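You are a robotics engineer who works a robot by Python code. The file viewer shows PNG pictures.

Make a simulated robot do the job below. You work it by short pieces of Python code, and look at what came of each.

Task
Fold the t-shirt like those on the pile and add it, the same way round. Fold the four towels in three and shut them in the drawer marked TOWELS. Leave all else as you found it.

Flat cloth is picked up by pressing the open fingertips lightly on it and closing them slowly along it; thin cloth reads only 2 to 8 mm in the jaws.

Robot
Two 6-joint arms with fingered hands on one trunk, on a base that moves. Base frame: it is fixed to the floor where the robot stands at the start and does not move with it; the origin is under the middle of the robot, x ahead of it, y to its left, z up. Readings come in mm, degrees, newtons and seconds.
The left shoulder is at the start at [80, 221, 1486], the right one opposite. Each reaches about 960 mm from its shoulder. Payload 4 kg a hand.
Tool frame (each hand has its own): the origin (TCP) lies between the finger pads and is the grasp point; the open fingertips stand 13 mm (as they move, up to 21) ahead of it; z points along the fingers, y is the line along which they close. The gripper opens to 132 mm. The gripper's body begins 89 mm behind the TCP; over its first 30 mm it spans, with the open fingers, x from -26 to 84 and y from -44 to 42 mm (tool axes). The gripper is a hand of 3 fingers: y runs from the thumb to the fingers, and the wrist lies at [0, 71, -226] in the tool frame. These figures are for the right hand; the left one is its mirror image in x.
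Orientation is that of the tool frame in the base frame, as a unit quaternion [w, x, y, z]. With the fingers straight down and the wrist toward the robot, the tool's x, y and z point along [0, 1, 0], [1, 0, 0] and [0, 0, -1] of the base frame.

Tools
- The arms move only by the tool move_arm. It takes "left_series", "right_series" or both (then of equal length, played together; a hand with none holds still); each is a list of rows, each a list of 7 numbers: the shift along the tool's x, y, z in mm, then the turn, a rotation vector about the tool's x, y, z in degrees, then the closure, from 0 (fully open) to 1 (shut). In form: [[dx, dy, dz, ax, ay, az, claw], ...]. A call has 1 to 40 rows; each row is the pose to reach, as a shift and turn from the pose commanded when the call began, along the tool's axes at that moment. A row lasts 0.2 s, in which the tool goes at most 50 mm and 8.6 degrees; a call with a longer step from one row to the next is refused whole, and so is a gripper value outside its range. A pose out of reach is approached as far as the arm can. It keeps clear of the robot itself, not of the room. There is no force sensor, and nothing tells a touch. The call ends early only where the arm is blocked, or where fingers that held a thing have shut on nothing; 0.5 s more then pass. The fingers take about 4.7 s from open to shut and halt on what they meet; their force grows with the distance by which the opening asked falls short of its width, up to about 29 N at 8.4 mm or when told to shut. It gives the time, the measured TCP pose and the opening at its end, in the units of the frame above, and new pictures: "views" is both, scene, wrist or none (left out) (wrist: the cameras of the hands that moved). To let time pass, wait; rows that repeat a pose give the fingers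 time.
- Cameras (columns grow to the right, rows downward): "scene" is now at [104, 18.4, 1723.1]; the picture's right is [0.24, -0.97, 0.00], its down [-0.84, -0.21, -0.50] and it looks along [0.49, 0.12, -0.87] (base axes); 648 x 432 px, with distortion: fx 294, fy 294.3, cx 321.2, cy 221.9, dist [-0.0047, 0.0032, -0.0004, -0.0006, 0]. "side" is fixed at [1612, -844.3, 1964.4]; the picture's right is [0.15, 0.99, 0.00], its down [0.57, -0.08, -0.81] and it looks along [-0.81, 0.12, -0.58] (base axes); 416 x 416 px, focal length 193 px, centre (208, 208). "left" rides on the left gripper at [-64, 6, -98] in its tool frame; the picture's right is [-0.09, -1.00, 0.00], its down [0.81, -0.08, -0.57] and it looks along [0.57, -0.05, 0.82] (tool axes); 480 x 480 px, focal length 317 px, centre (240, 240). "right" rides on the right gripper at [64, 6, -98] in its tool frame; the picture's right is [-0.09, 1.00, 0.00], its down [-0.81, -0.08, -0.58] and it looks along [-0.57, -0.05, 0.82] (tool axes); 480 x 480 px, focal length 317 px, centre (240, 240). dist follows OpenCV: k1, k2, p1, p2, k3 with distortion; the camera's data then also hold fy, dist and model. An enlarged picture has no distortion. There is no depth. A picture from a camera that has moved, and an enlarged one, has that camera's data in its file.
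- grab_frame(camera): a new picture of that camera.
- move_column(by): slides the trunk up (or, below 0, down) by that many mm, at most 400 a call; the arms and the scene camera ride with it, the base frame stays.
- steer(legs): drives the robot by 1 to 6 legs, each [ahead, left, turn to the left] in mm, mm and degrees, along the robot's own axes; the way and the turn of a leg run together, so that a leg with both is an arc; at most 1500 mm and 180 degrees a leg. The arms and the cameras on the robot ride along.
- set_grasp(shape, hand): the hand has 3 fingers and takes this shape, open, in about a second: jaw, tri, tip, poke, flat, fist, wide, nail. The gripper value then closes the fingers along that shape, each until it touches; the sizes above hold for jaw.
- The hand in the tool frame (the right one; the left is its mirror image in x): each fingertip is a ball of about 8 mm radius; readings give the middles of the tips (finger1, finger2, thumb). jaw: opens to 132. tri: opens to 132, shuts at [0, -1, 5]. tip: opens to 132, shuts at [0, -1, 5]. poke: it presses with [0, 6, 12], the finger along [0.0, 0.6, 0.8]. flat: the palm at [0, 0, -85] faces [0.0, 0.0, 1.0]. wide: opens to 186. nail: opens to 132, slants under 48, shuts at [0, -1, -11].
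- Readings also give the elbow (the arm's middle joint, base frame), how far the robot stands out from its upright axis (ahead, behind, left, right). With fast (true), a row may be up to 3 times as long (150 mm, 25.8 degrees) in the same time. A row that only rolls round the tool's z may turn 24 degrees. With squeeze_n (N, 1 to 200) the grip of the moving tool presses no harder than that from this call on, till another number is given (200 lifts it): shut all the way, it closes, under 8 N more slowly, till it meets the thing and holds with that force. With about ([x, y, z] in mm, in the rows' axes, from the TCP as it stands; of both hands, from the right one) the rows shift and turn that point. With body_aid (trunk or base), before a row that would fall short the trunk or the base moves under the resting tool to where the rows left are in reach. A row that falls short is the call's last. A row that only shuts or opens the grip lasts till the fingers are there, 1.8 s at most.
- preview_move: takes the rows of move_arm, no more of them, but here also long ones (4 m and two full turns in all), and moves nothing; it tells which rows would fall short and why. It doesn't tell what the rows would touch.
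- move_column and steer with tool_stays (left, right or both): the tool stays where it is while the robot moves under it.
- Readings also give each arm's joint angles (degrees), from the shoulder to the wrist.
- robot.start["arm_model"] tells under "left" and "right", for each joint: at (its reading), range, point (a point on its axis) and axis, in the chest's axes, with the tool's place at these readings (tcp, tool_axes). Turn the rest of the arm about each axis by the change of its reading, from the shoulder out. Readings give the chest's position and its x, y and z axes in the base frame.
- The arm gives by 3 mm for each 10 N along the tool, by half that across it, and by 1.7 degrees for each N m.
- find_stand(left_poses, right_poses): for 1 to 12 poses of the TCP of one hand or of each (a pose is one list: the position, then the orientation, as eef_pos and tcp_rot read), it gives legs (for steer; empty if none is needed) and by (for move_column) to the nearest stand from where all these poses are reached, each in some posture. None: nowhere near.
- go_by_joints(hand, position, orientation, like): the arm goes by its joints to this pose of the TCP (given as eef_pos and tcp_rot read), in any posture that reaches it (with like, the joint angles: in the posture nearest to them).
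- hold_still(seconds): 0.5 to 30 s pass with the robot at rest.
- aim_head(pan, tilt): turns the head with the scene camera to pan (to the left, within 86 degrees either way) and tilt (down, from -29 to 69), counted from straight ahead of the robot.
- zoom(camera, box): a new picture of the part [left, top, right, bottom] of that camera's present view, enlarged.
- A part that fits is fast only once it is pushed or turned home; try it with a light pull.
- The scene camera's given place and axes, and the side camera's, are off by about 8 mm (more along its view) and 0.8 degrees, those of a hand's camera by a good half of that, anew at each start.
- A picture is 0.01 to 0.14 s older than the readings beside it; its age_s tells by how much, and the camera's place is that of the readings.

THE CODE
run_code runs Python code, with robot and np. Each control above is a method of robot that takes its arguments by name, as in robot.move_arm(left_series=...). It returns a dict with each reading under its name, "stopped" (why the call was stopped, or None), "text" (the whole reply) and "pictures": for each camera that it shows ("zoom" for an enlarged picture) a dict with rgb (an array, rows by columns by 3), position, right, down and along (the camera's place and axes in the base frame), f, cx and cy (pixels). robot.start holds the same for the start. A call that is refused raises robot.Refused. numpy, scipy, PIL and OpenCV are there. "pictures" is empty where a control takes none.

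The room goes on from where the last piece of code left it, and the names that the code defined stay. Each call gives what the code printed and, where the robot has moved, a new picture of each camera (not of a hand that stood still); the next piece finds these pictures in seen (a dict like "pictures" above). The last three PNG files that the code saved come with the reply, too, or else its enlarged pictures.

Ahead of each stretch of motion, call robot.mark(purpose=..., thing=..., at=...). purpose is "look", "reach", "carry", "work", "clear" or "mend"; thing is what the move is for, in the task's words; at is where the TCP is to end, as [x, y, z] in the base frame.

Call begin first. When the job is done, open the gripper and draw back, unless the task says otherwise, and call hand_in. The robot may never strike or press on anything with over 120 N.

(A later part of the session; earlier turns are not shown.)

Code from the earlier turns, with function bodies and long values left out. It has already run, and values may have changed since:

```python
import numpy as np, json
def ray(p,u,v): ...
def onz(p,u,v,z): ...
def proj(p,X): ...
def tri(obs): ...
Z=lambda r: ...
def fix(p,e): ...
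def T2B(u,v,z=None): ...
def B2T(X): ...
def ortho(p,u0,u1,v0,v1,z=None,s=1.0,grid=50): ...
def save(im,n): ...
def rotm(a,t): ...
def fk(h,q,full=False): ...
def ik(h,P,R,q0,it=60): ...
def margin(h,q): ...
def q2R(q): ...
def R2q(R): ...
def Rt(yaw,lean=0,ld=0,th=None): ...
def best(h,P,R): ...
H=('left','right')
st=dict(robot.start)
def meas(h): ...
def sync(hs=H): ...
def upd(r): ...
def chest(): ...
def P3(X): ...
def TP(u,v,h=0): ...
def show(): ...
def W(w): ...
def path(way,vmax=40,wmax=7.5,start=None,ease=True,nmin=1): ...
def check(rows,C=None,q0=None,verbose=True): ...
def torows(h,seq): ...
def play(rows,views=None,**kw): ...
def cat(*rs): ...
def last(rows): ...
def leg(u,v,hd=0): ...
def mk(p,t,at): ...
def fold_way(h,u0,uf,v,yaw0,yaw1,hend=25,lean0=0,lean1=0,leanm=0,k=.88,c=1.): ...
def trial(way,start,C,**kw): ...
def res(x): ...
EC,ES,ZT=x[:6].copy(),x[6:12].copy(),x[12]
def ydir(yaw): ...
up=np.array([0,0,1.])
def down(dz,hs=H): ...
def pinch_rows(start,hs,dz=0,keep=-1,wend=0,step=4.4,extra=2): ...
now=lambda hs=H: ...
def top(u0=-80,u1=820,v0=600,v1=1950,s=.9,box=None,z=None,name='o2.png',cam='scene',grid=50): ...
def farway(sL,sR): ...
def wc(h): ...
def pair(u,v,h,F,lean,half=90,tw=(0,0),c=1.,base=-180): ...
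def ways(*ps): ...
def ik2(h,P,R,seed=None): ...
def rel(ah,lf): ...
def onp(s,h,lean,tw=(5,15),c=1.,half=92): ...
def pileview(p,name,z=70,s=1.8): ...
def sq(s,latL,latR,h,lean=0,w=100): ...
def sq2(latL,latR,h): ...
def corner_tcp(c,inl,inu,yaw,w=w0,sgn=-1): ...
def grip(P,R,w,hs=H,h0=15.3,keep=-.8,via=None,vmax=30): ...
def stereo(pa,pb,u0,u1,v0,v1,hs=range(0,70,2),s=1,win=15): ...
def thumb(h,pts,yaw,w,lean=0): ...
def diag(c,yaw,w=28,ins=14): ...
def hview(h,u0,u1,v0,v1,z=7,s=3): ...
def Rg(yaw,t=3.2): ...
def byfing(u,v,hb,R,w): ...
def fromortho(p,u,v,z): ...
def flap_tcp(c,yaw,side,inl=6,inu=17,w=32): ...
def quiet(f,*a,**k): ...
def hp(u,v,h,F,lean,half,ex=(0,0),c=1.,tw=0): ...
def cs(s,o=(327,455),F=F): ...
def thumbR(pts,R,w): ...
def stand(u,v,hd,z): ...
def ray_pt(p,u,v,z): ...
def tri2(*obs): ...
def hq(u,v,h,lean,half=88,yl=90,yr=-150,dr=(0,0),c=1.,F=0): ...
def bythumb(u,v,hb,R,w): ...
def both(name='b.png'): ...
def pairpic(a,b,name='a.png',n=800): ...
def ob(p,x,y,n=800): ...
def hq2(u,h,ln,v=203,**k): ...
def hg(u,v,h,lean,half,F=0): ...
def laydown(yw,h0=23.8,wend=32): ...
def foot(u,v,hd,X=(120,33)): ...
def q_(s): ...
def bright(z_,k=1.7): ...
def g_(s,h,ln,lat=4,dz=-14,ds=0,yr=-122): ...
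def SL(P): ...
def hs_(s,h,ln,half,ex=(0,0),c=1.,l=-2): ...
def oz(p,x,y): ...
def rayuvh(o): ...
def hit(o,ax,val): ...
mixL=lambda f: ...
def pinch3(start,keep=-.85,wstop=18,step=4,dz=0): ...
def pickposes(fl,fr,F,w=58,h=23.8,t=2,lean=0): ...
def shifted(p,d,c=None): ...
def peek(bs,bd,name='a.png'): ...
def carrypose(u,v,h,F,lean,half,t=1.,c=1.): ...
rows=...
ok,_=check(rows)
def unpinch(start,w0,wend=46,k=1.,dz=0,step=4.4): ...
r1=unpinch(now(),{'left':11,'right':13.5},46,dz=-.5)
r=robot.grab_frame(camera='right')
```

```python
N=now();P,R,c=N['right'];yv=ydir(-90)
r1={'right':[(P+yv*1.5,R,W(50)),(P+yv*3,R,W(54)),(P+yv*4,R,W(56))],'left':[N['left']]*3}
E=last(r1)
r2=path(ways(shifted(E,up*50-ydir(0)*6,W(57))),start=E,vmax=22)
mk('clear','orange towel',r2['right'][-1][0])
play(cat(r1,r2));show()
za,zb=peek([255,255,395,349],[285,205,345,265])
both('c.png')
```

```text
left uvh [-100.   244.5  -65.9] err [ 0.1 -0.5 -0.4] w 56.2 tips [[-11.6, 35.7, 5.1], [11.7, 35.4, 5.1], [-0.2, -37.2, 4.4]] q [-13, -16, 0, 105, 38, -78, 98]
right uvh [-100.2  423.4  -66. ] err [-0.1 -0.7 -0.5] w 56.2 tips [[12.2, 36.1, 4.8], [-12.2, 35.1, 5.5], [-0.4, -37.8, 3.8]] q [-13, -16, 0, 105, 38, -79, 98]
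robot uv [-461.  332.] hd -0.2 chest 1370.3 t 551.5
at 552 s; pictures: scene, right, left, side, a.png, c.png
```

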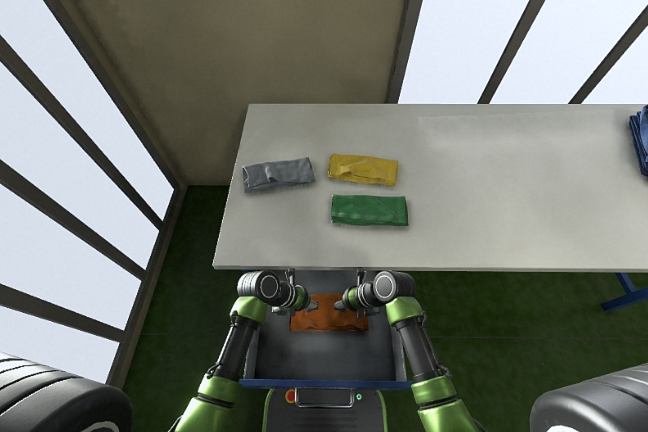

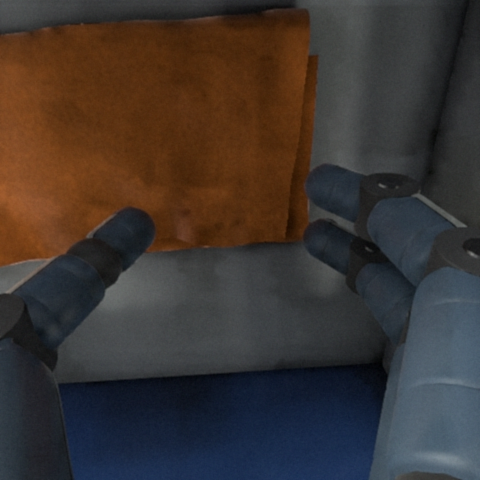

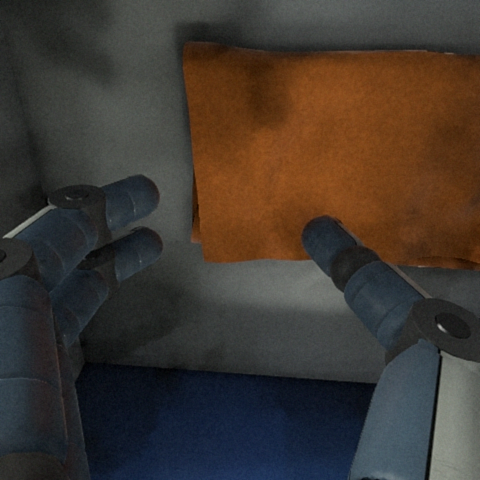

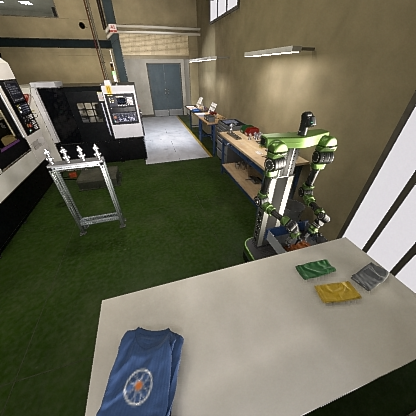

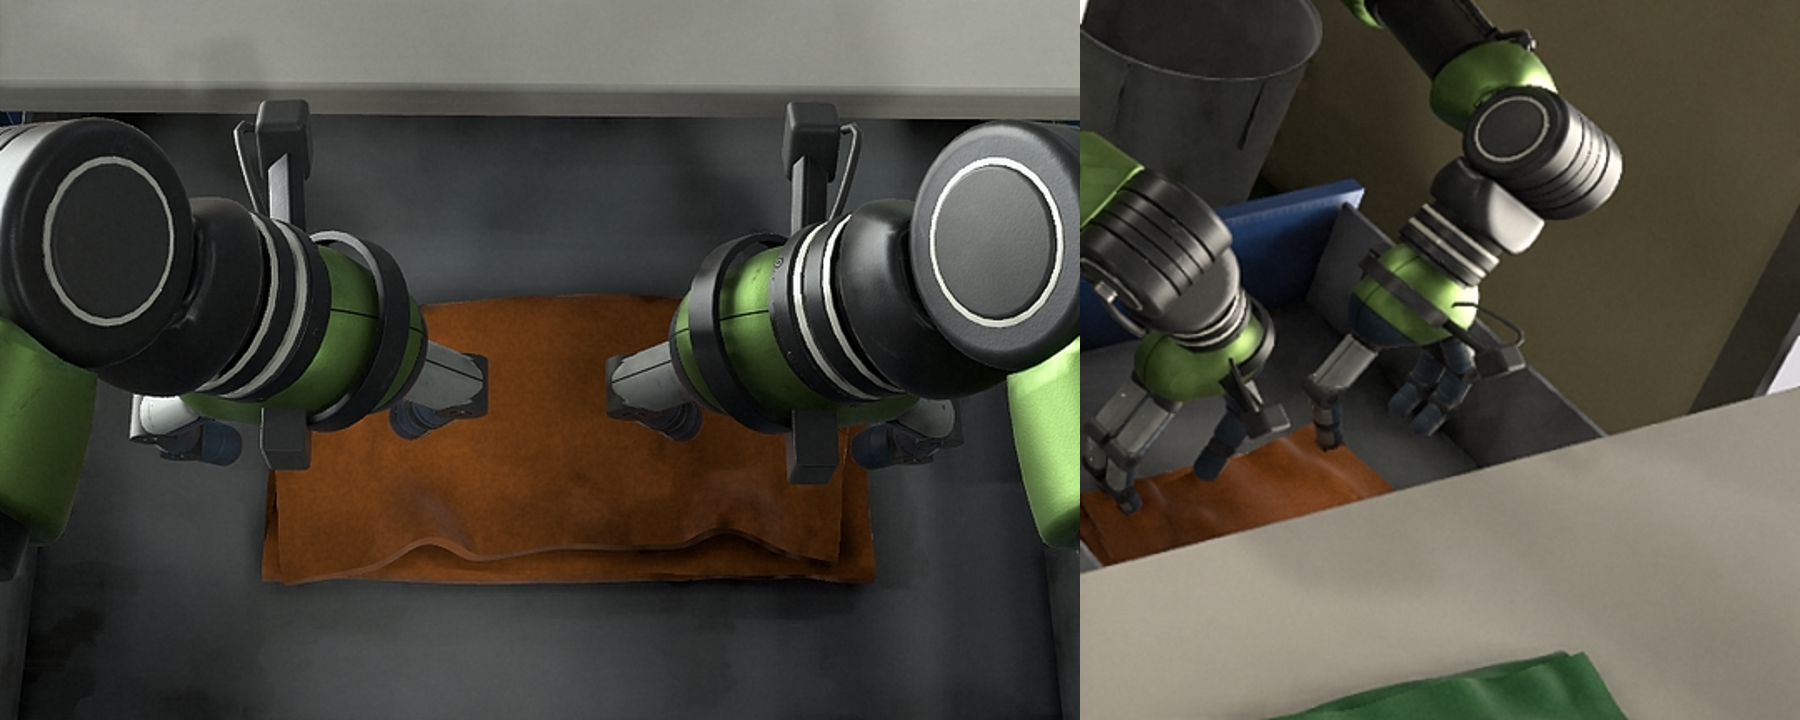

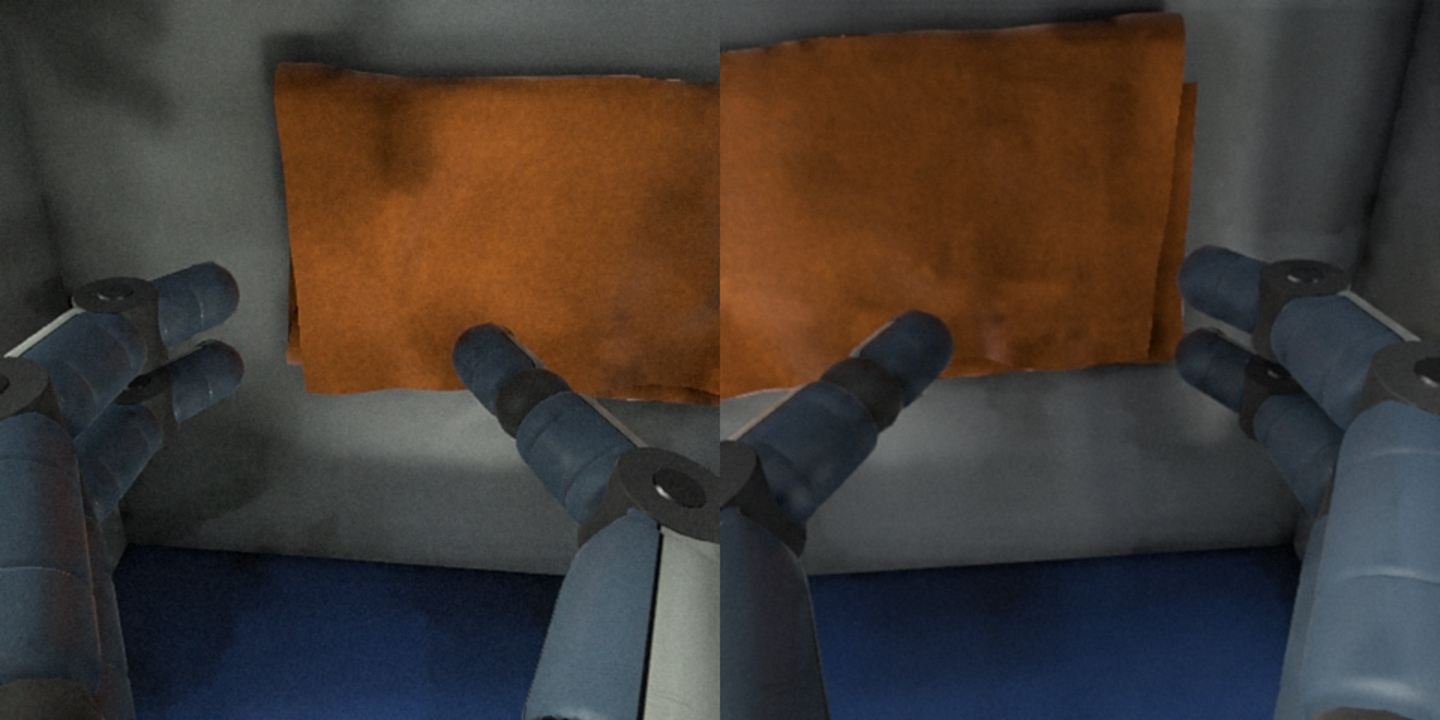

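```python
G=pickposes((207,359),(200,587),-1.8)
rows=path(ways(carrypose(-100,338,30,0,5,86,c=W(58)),carrypose(-30,380,80,-.5,6,82,c=W(58)),carrypose(110,440,84,-1.3,3,79,c=W(58)),shifted(G,up*48)),vmax=42)
ok,_=check(rows)
print([(P3(P).round(0).tolist()) for P,R,c in rows['right']])
if ok:
    mk('reach','green towel',G['right'][0])
    play(rows);show()
    save(np.hstack([hview('left',120,290,320,480,z=16,s=4),hview('right',120,290,480,640,z=16,s=4)]),'a.png')
```

```text
left n 13 bad [] margin 21 dq 13 elbow h 197 end q [-20, 44, 0, 46, 36, -79, 105]
right n 13 bad [] margin 10 dq 11 elbow h 197 end q [5, 34, 0, 64, 38, -99, 92]
arm-arm 146
[[-100.0, 423.0, -50.0], [-100.0, 423.0, -15.0], [-100.0, 424.0, 22.0], [-90.0, 430.0, 50.0], [-57.0, 449.0, 73.0], [-22.0, 466.0, 81.0], [12.0, 481.0, 82.0], [49.0, 497.0, 83.0], [87.0, 511.0, 84.0], [124.0, 525.0, 83.0], [161.0, 537.0, 79.0], [189.0, 546.0, 74.0], [201.0, 550.0, 72.0]]
left uvh [205.6 396.8  71.7] err [-0.2 -0.3 -0.1] w 57.6 tips [[-12.2, 37.1, 5.1], [11.7, 35.4, 5.1], [-0.4, -37.9, 4.3]] q [-20, 43, 0, 50, 36, -81, 106]
right uvh [201.4 549.8  72.2] err [ 0.3 -0.3  0.4] w 56.9 tips [[12.2, 36.1, 4.8], [-12.2, 35.1, 5.5], [0.5, -37.5, 4.1]] q [6, 34, 0, 66, 39, -100, 93]
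robot uv [-461.  332.] hd -0.2 chest 1370.3 t 555.7
at 556 s; pictures: scene, right, left, side, a.png
```

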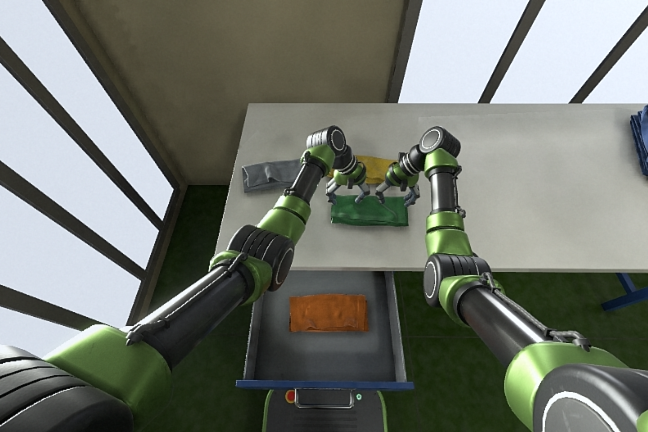

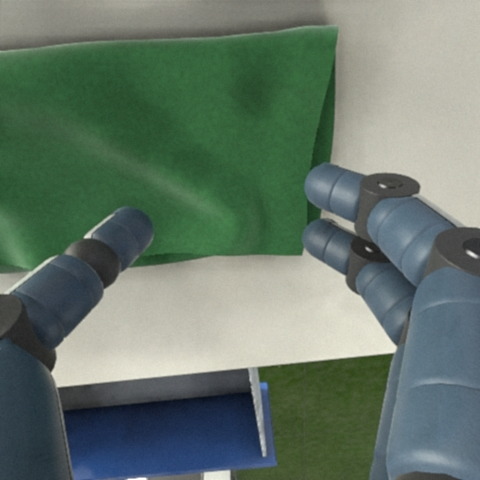

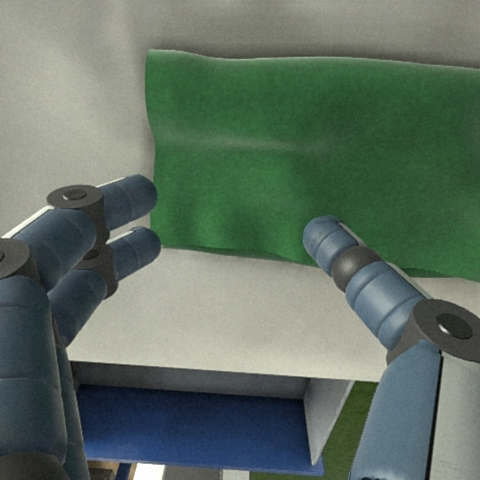

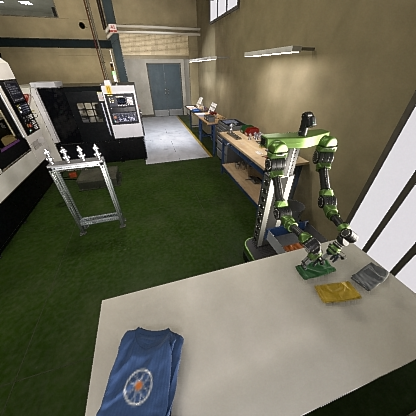

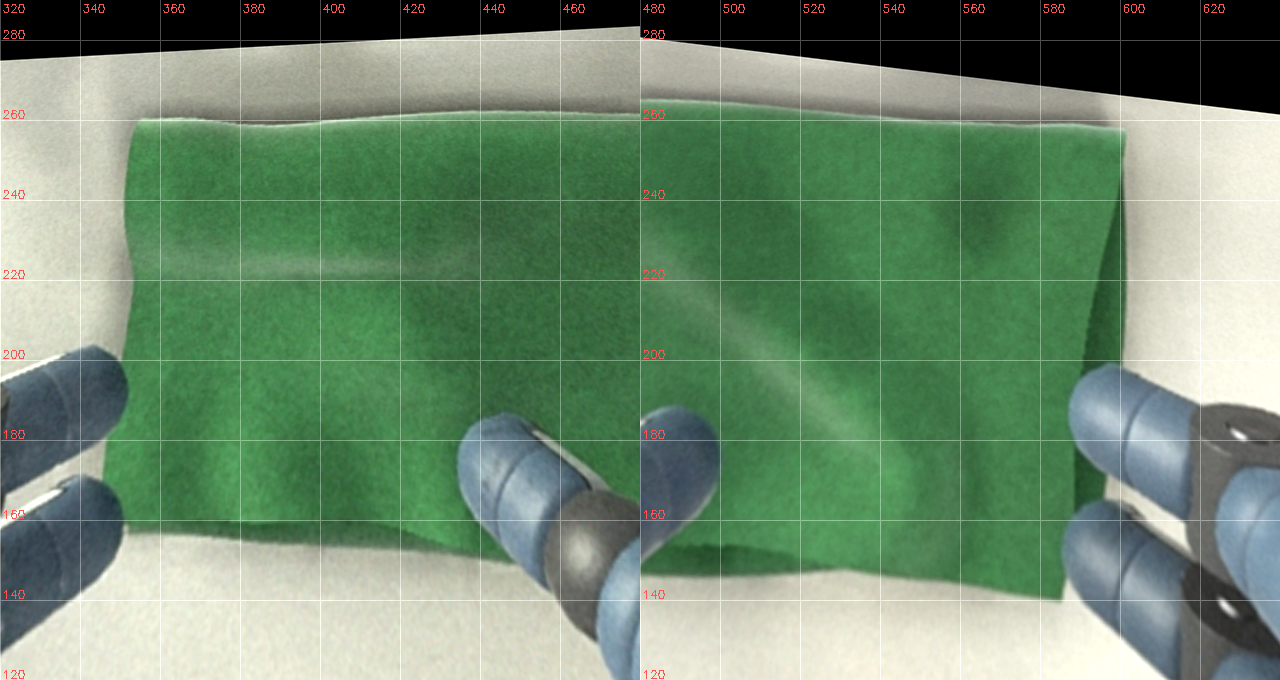

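```python
G=pickposes((208,360),(201,584),-1.8)
r1=path(ways(shifted(G,up*16),G),vmax=22)
r2=pinch3(last(r1),keep=-.8)
E=last(r2)
ok,_=check(cat(r1,r2))
if ok:
    play(cat(r1,r2));show()
    both('c.png')
    wl,wr=st['left_gripper_width'],st['right_gripper_width']
    if min(wl,wr)>=9.5:
        rows=path(ways(carrypose(204,472,50,-1.8,0,64,t=1.5),carrypose(196,469,82,-1.6,1,69),carrypose(170,460,98,-1.2,3,70)),vmax=18)
        check(rows)
        mk('carry','green towel',TP(-94,404,-100))
        play(rows);show()
    za,zb=peek([325,175,415,235],[296,240,342,286])
```

```text
left n 20 bad [] margin 28 dq 4 elbow h 328 end q [-22, 49, 0, 30, 38, -69, 99]
right n 20 bad [] margin 16 dq 3 elbow h 282 end q [4, 34, 0, 57, 38, -92, 89]
arm-arm 110
left uvh [207.  413.7  24.2] err [ 0.7 -0.1  0.4] w 18.0 tips [[-11.5, 13.2, 2.9], [12.2, 12.3, 2.9], [0.4, -11.3, 0.9]] q [-22, 48, 0, 32, 38, -70, 100]
right uvh [202.4 530.5  25.4] err [-0.3  0.   1.6] w 13.0 tips [[12.2, 9.7, 3.2], [-12.0, 11.3, 2.3], [-0.2, -8.6, -0.7]] q [4, 34, 0, 58, 38, -93, 90]
robot uv [-461.  332.] hd -0.2 chest 1370.3 t 560.4
left n 8 bad [] margin 29 dq 7 elbow h 283 end q [-21, 34, 0, 69, 35, -86, 112]
right n 8 bad [] margin 12 dq 5 elbow h 255 end q [4, 27, 0, 81, 40, -103, 97]
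arm-arm 113
left uvh [170.3 390.8  97.8] err [-1.  -0.9 -0.2] w 17.3 tips [[-11.7, 12.1, 3.0], [11.7, 11.3, 2.7], [0.4, -11.3, 0.9]] q [-21, 33, 0, 71, 36, -87, 112]
right uvh [168.1 528.7  98.3] err [-0.7  1.1  0.3] w 12.6 tips [[12.2, 9.7, 3.2], [-11.6, 10.1, 2.8], [-0.1, -7.5, 1.6]] q [4, 26, 0, 82, 41, -104, 98]
robot uv [-461.  332.] hd -0.2 chest 1370.3 t 562.6
at 563 s; pictures: scene, right, left, side, c.png, a.png
```

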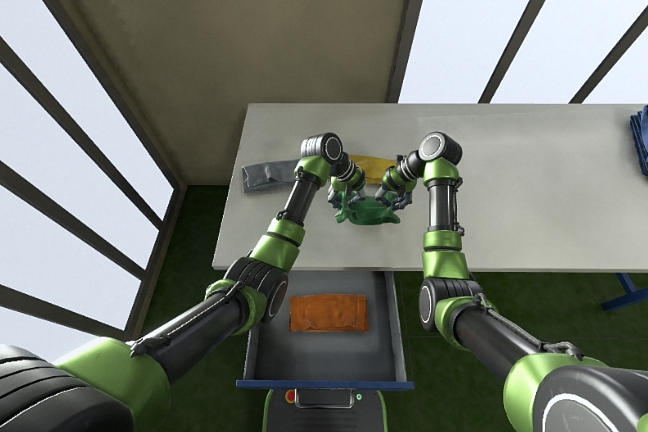

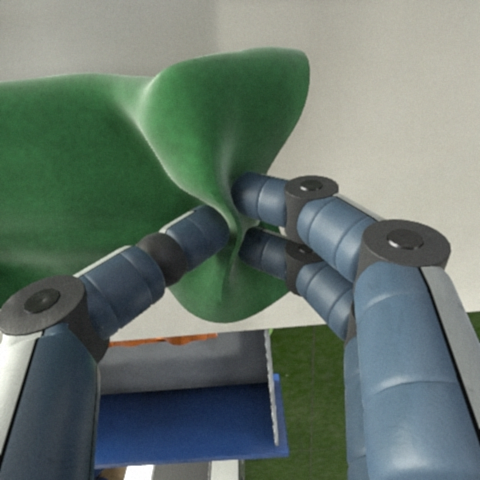

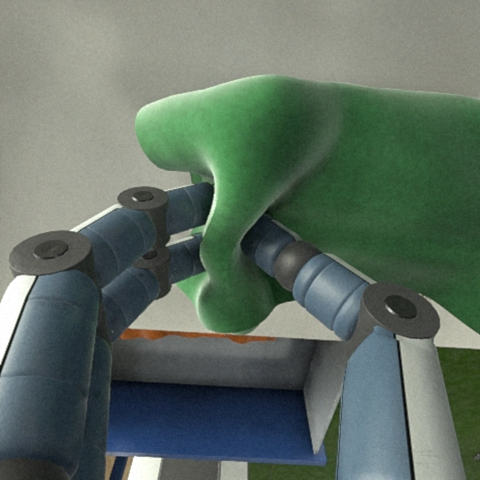

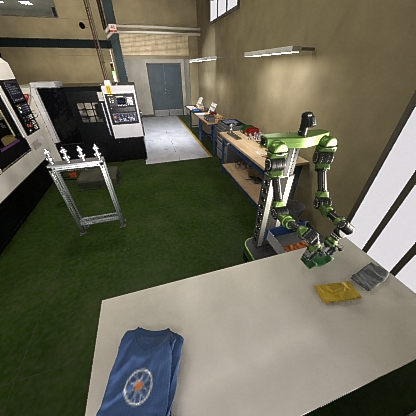

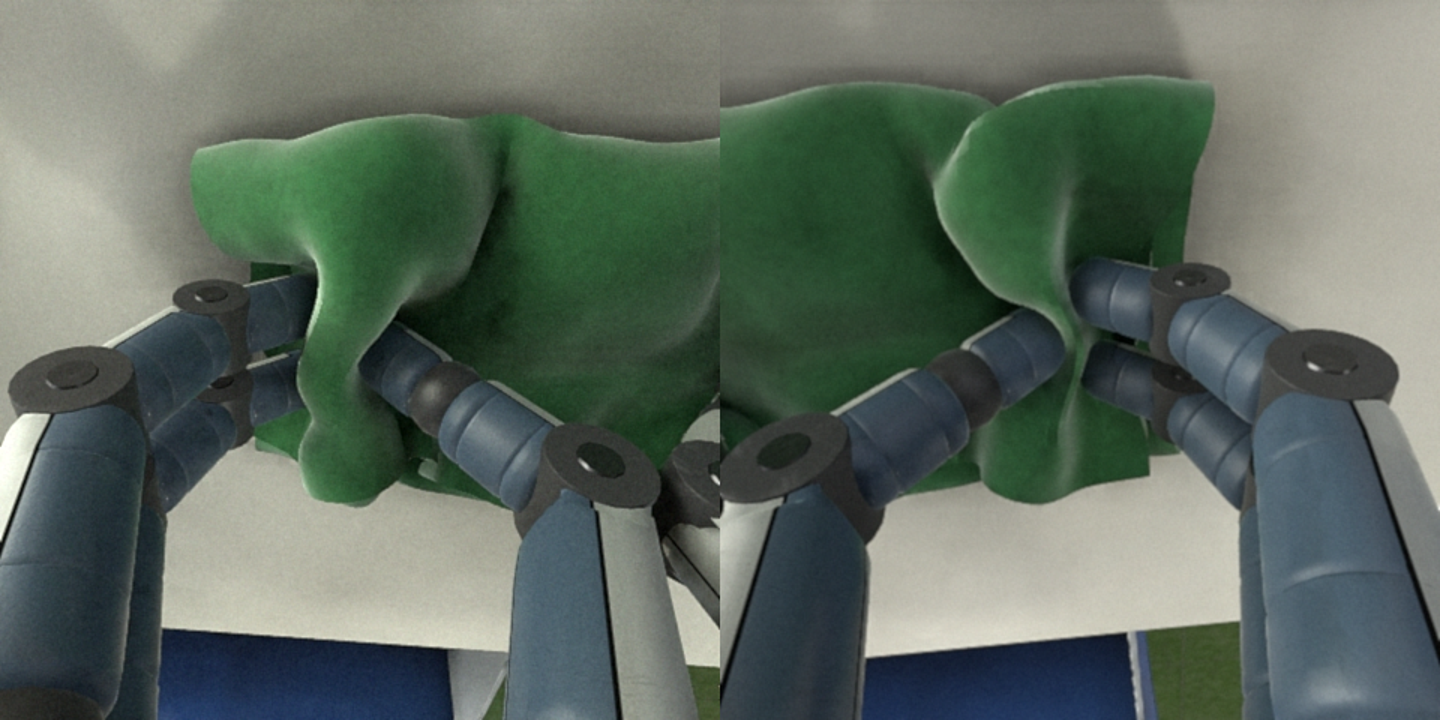

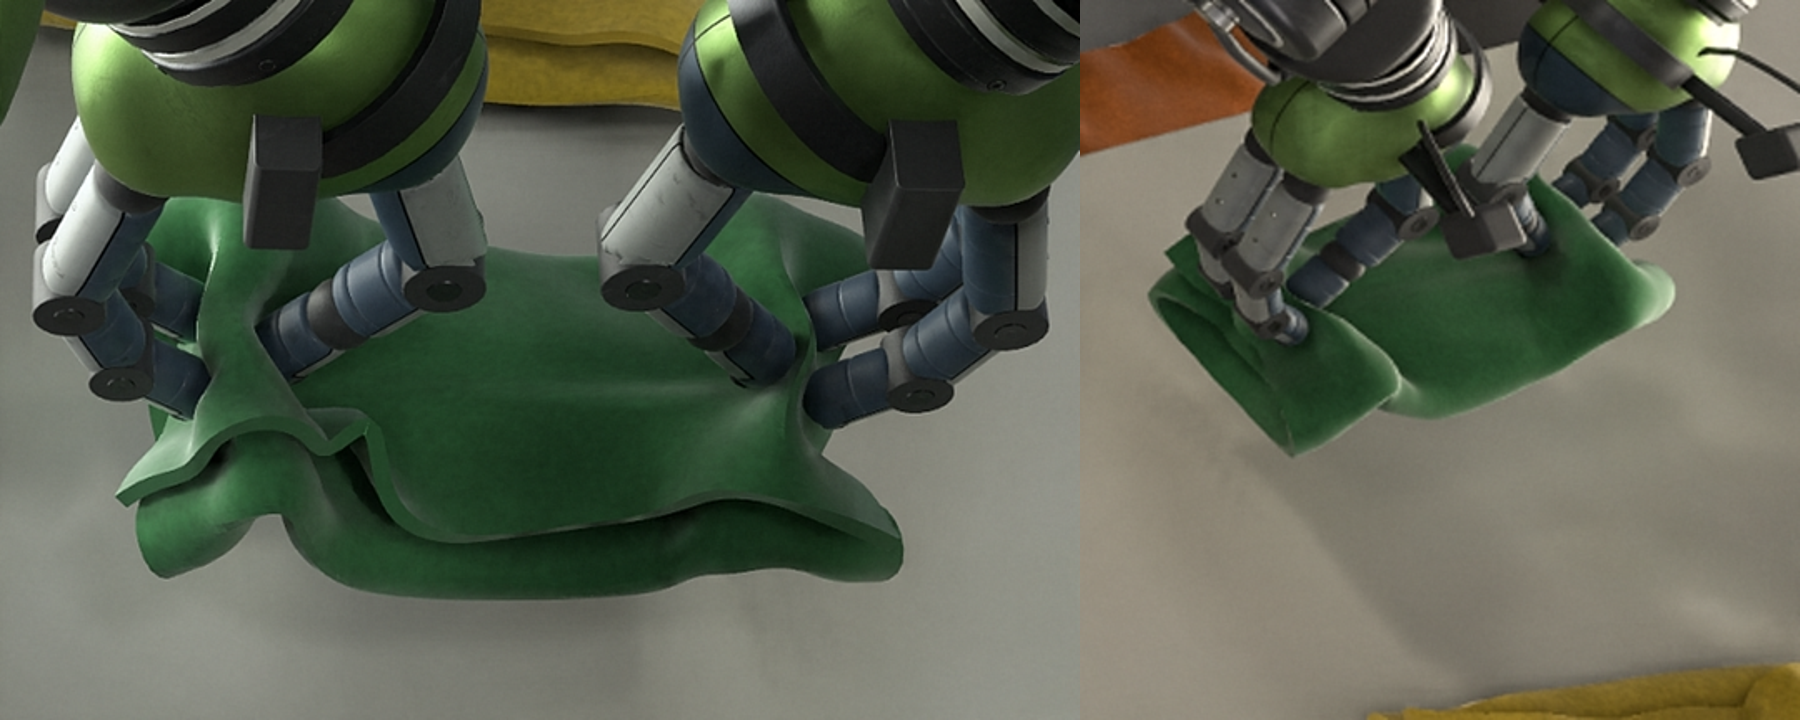

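```python
p_=top(-300,40,100,560,s=2.4,z=ZT-128,name='a.png')
```

```text
at 563 s; pictures: a.png
```

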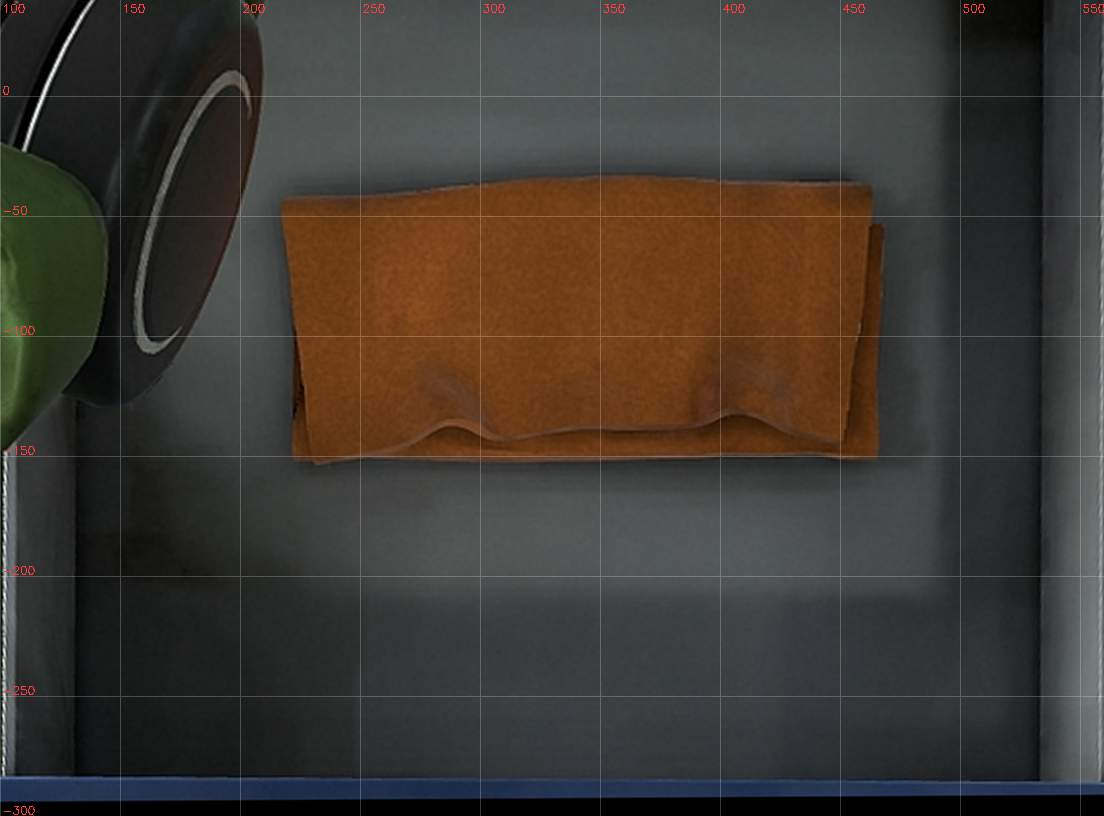

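```python
rows=path(ways(carrypose(30,402,102,-.5,6,69.3),carrypose(-85,350,80,0,7,69.3),carrypose(-102,343,10,0.3,5,69.3),carrypose(-97,343,-60,0.4,4,69.3),carrypose(-94,343,-102.5,0.4,3,69.3)),vmax=34)
ok,_=check(rows)
if ok:
    play(rows);show()
    za,zb=peek([258,255,398,349],[285,205,345,265])
    both('c.png')
```

```text
left n 16 bad [] margin 20 dq 9 elbow h 196 end q [-19, -13, 0, 96, 38, -71, 99]
right n 16 bad [] margin 9 dq 7 elbow h 196 end q [-16, -13, 0, 97, 38, -73, 96]
arm-arm 135
left uvh [ -96.   273.1 -101.1] err [-1.5  0.4  1.4] w 17.3 tips [[-11.7, 12.1, 3.0], [11.7, 11.3, 2.7], [0.4, -11.3, 0.9]] q [-19, -13, 0, 97, 38, -71, 99]
right uvh [ -93.9  410.1 -100.5] err [-0.7  2.1  2. ] w 12.6 tips [[12.2, 9.7, 3.2], [-11.6, 10.1, 2.8], [0.5, -8.4, 0.2]] q [-16, -13, 0, 97, 39, -73, 96]
robot uv [-461.  332.] hd -0.2 chest 1370.3 t 566.4
at 566 s; pictures: scene, right, left, side, a.png, c.png
```

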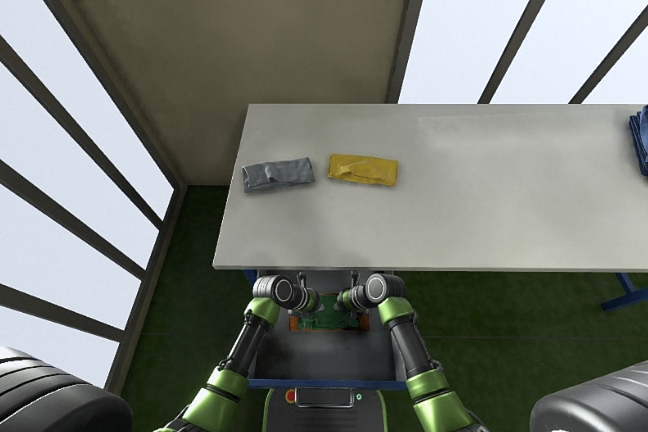

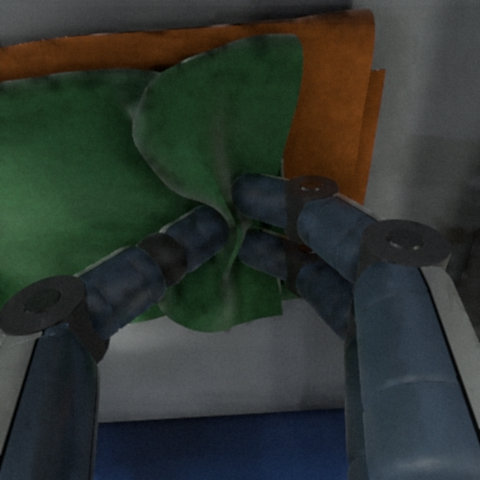

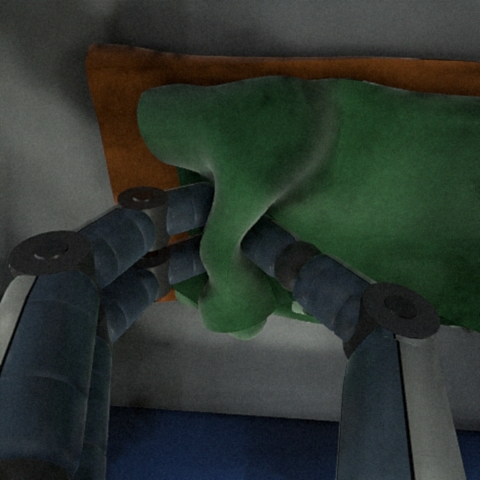

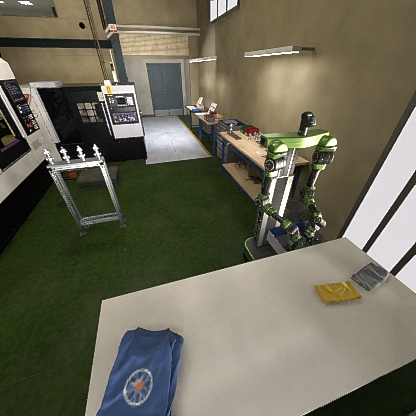

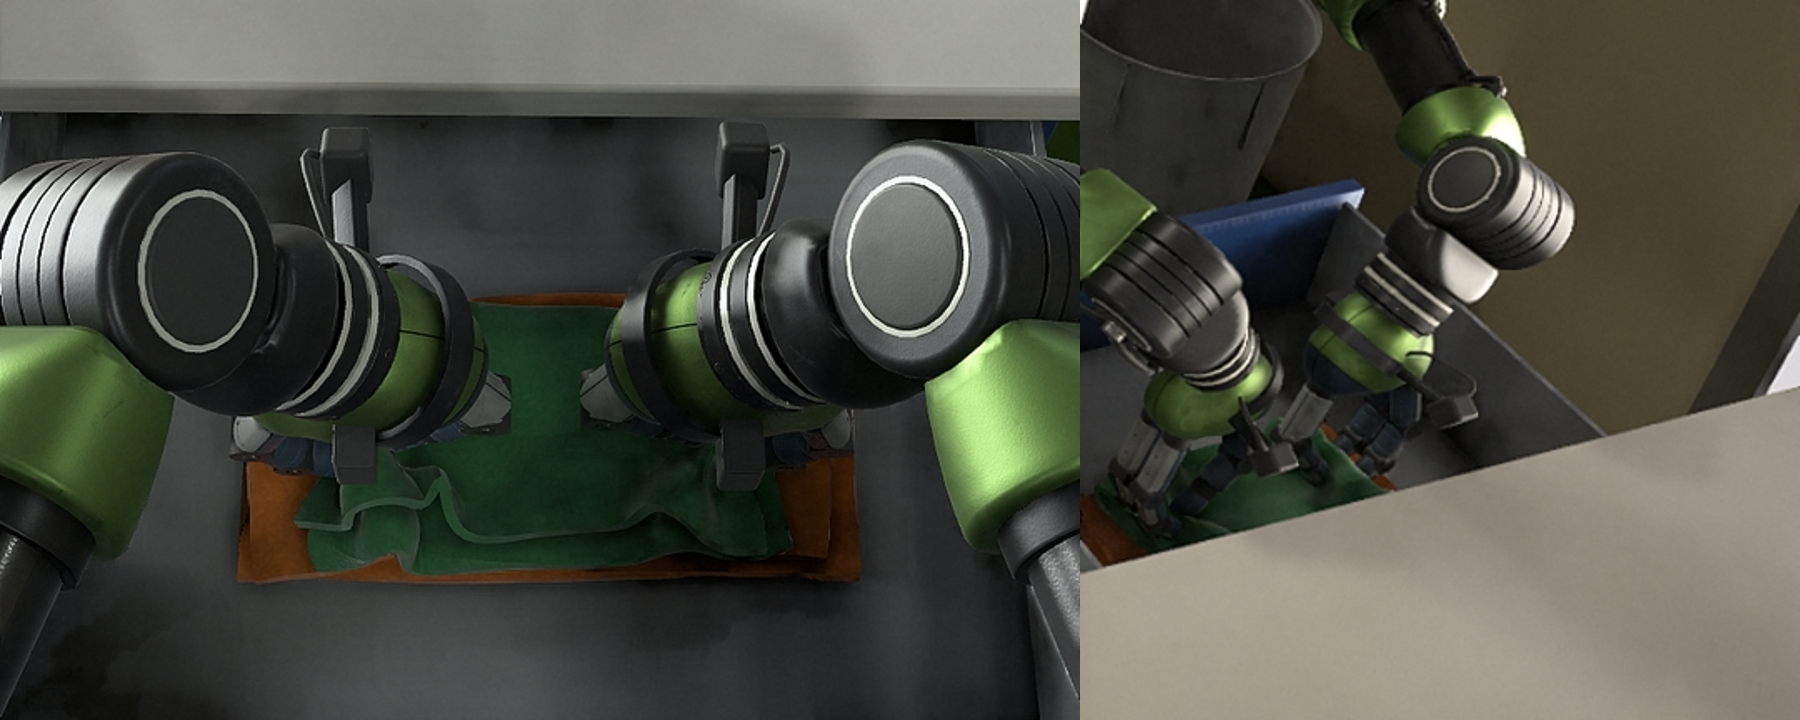

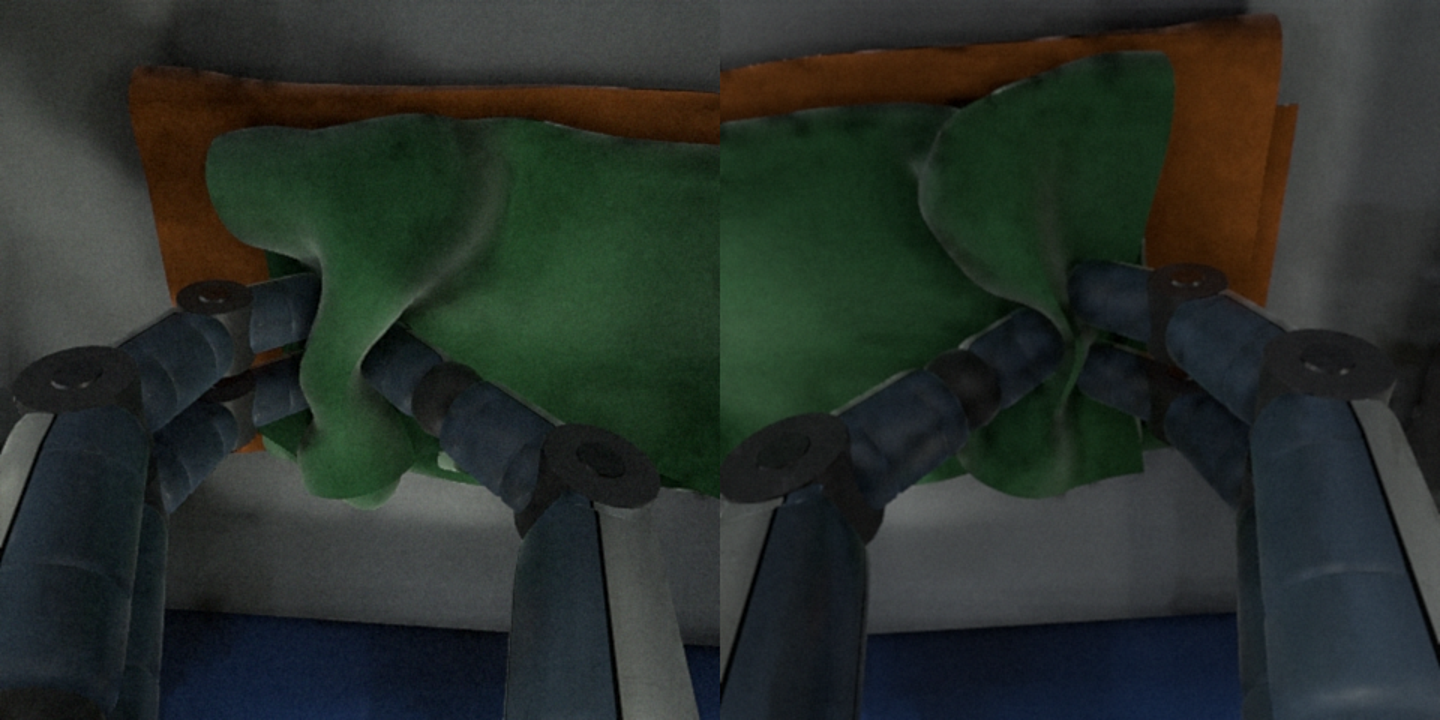

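```python
N=now()
r1=unpinch(N,{'left':17,'right':12.5},52,k=.9,dz=.6,step=4)
mk('work','green towel',r1['right'][-1][0])
play(r1);show()
za,zb=peek([258,255,398,349],[285,205,345,265])
both('c.png')
```

```text
left uvh [ -95.   257.8 -102.4] err [-0.4  0.1 -0.5] w 51.1 tips [[-11.5, 32.9, 4.7], [11.9, 34.5, 5.8], [0.3, -35.0, 4.4]] q [-16, -14, 0, 97, 38, -72, 97]
right uvh [ -93.2  430.2 -101.9] err [ 0.2 -0.1 -0. ] w 51.5 tips [[12.1, 34.0, 5.5], [-11.6, 34.4, 4.6], [-0.2, -34.9, 4.8]] q [-12, -14, 0, 98, 39, -76, 93]
robot uv [-461.  332.] hd -0.2 chest 1370.3 t 570.1
at 570 s; pictures: scene, right, left, side, a.png, c.png
```

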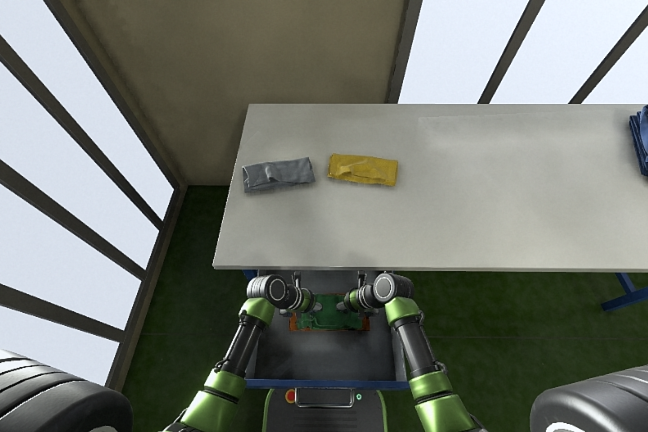

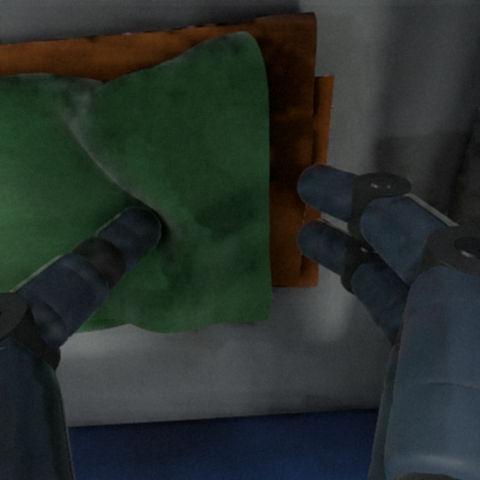

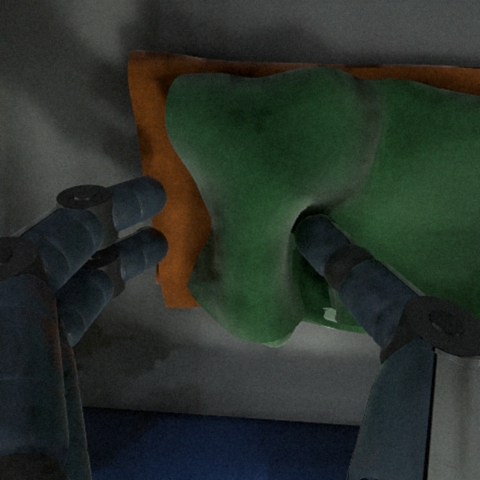

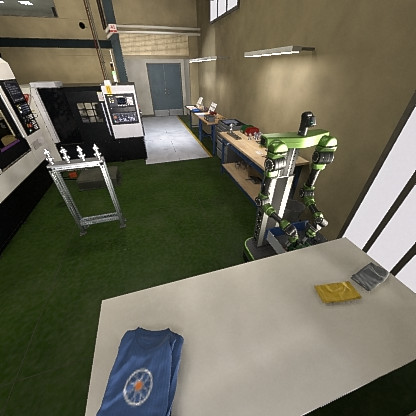

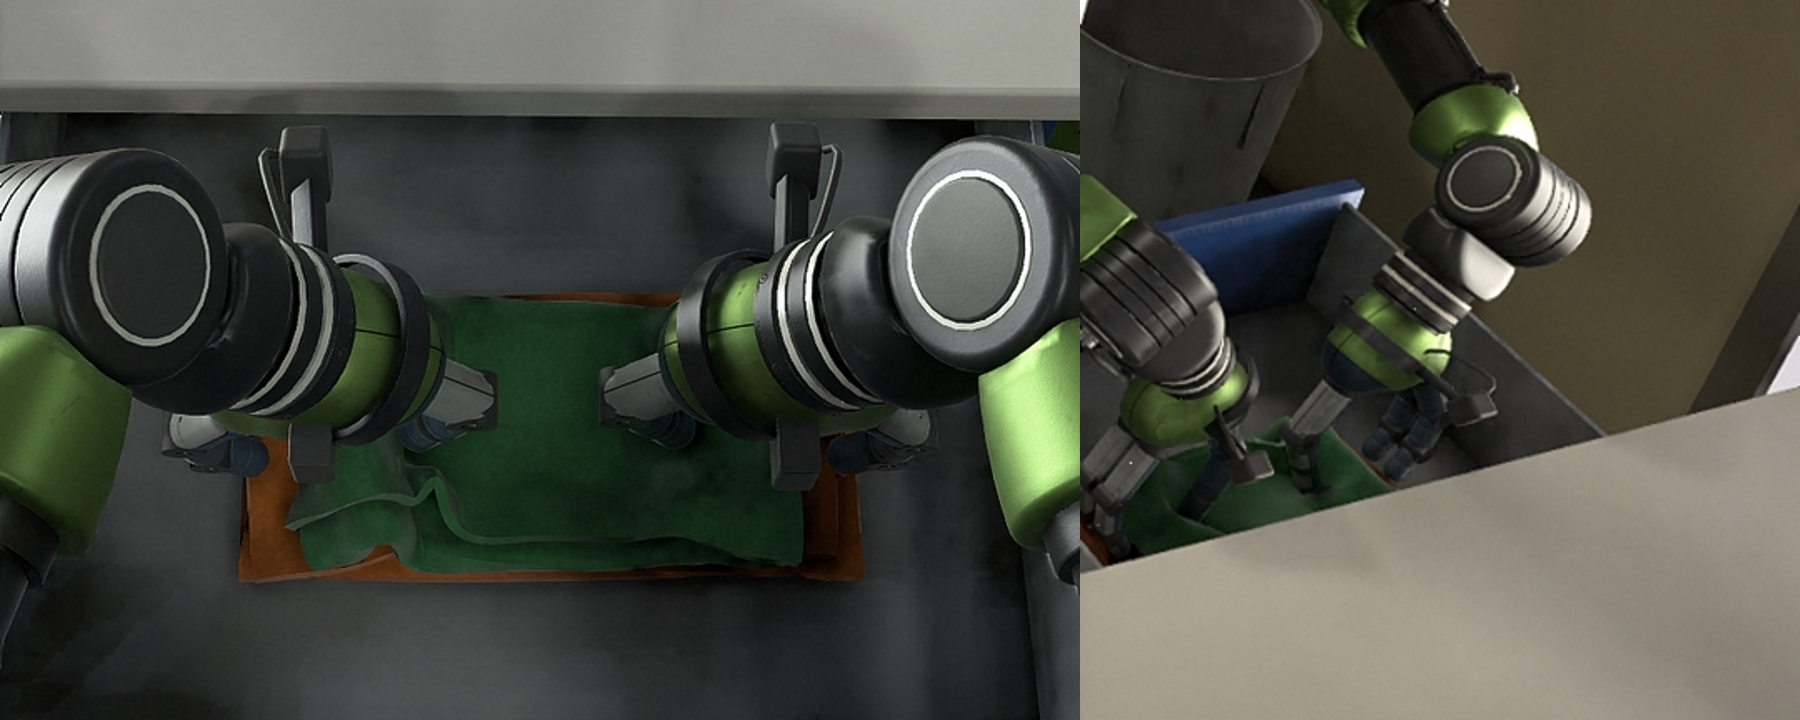

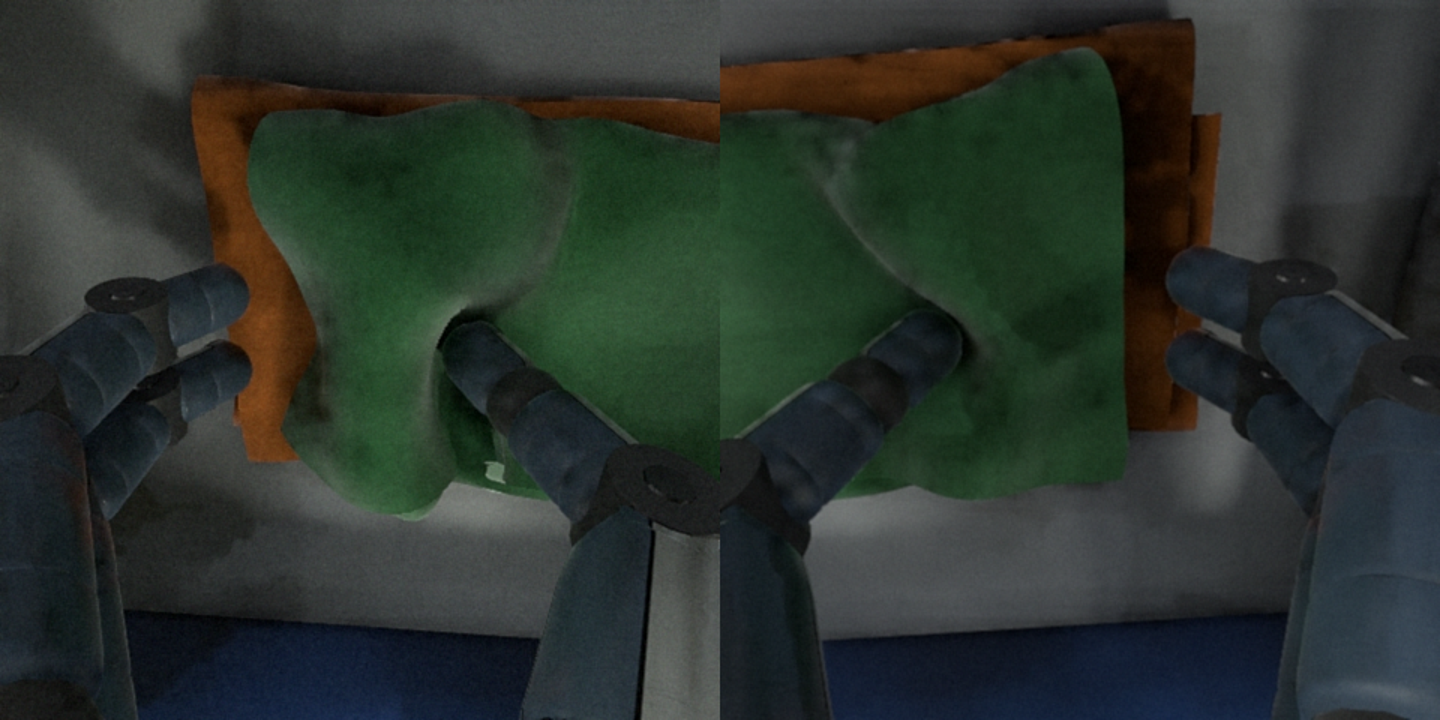

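```python
def hv2(h,u0,u1,v0,v1,z,s=4,g=2.2): return np.clip(ortho(wc(h),u0,u1,v0,v1,z=ZT+z,s=s,grid=20)*g,0,255).astype(np.uint8)
save(np.hstack([hv2('left',-180,-20,200,345,-114,5),hv2('right',-180,-20,345,490,-114,5)]),'a.png')
za=fix(Z(robot.zoom(camera='scene',box=[280,300,380,345])),EC)
save(np.clip(ortho(za,-180,-60,200,490,z=ZT-114,s=5,grid=20)*2.2,0,255).astype(np.uint8),'c.png')
```

```text
at 570 s; pictures: a.png, c.png
```

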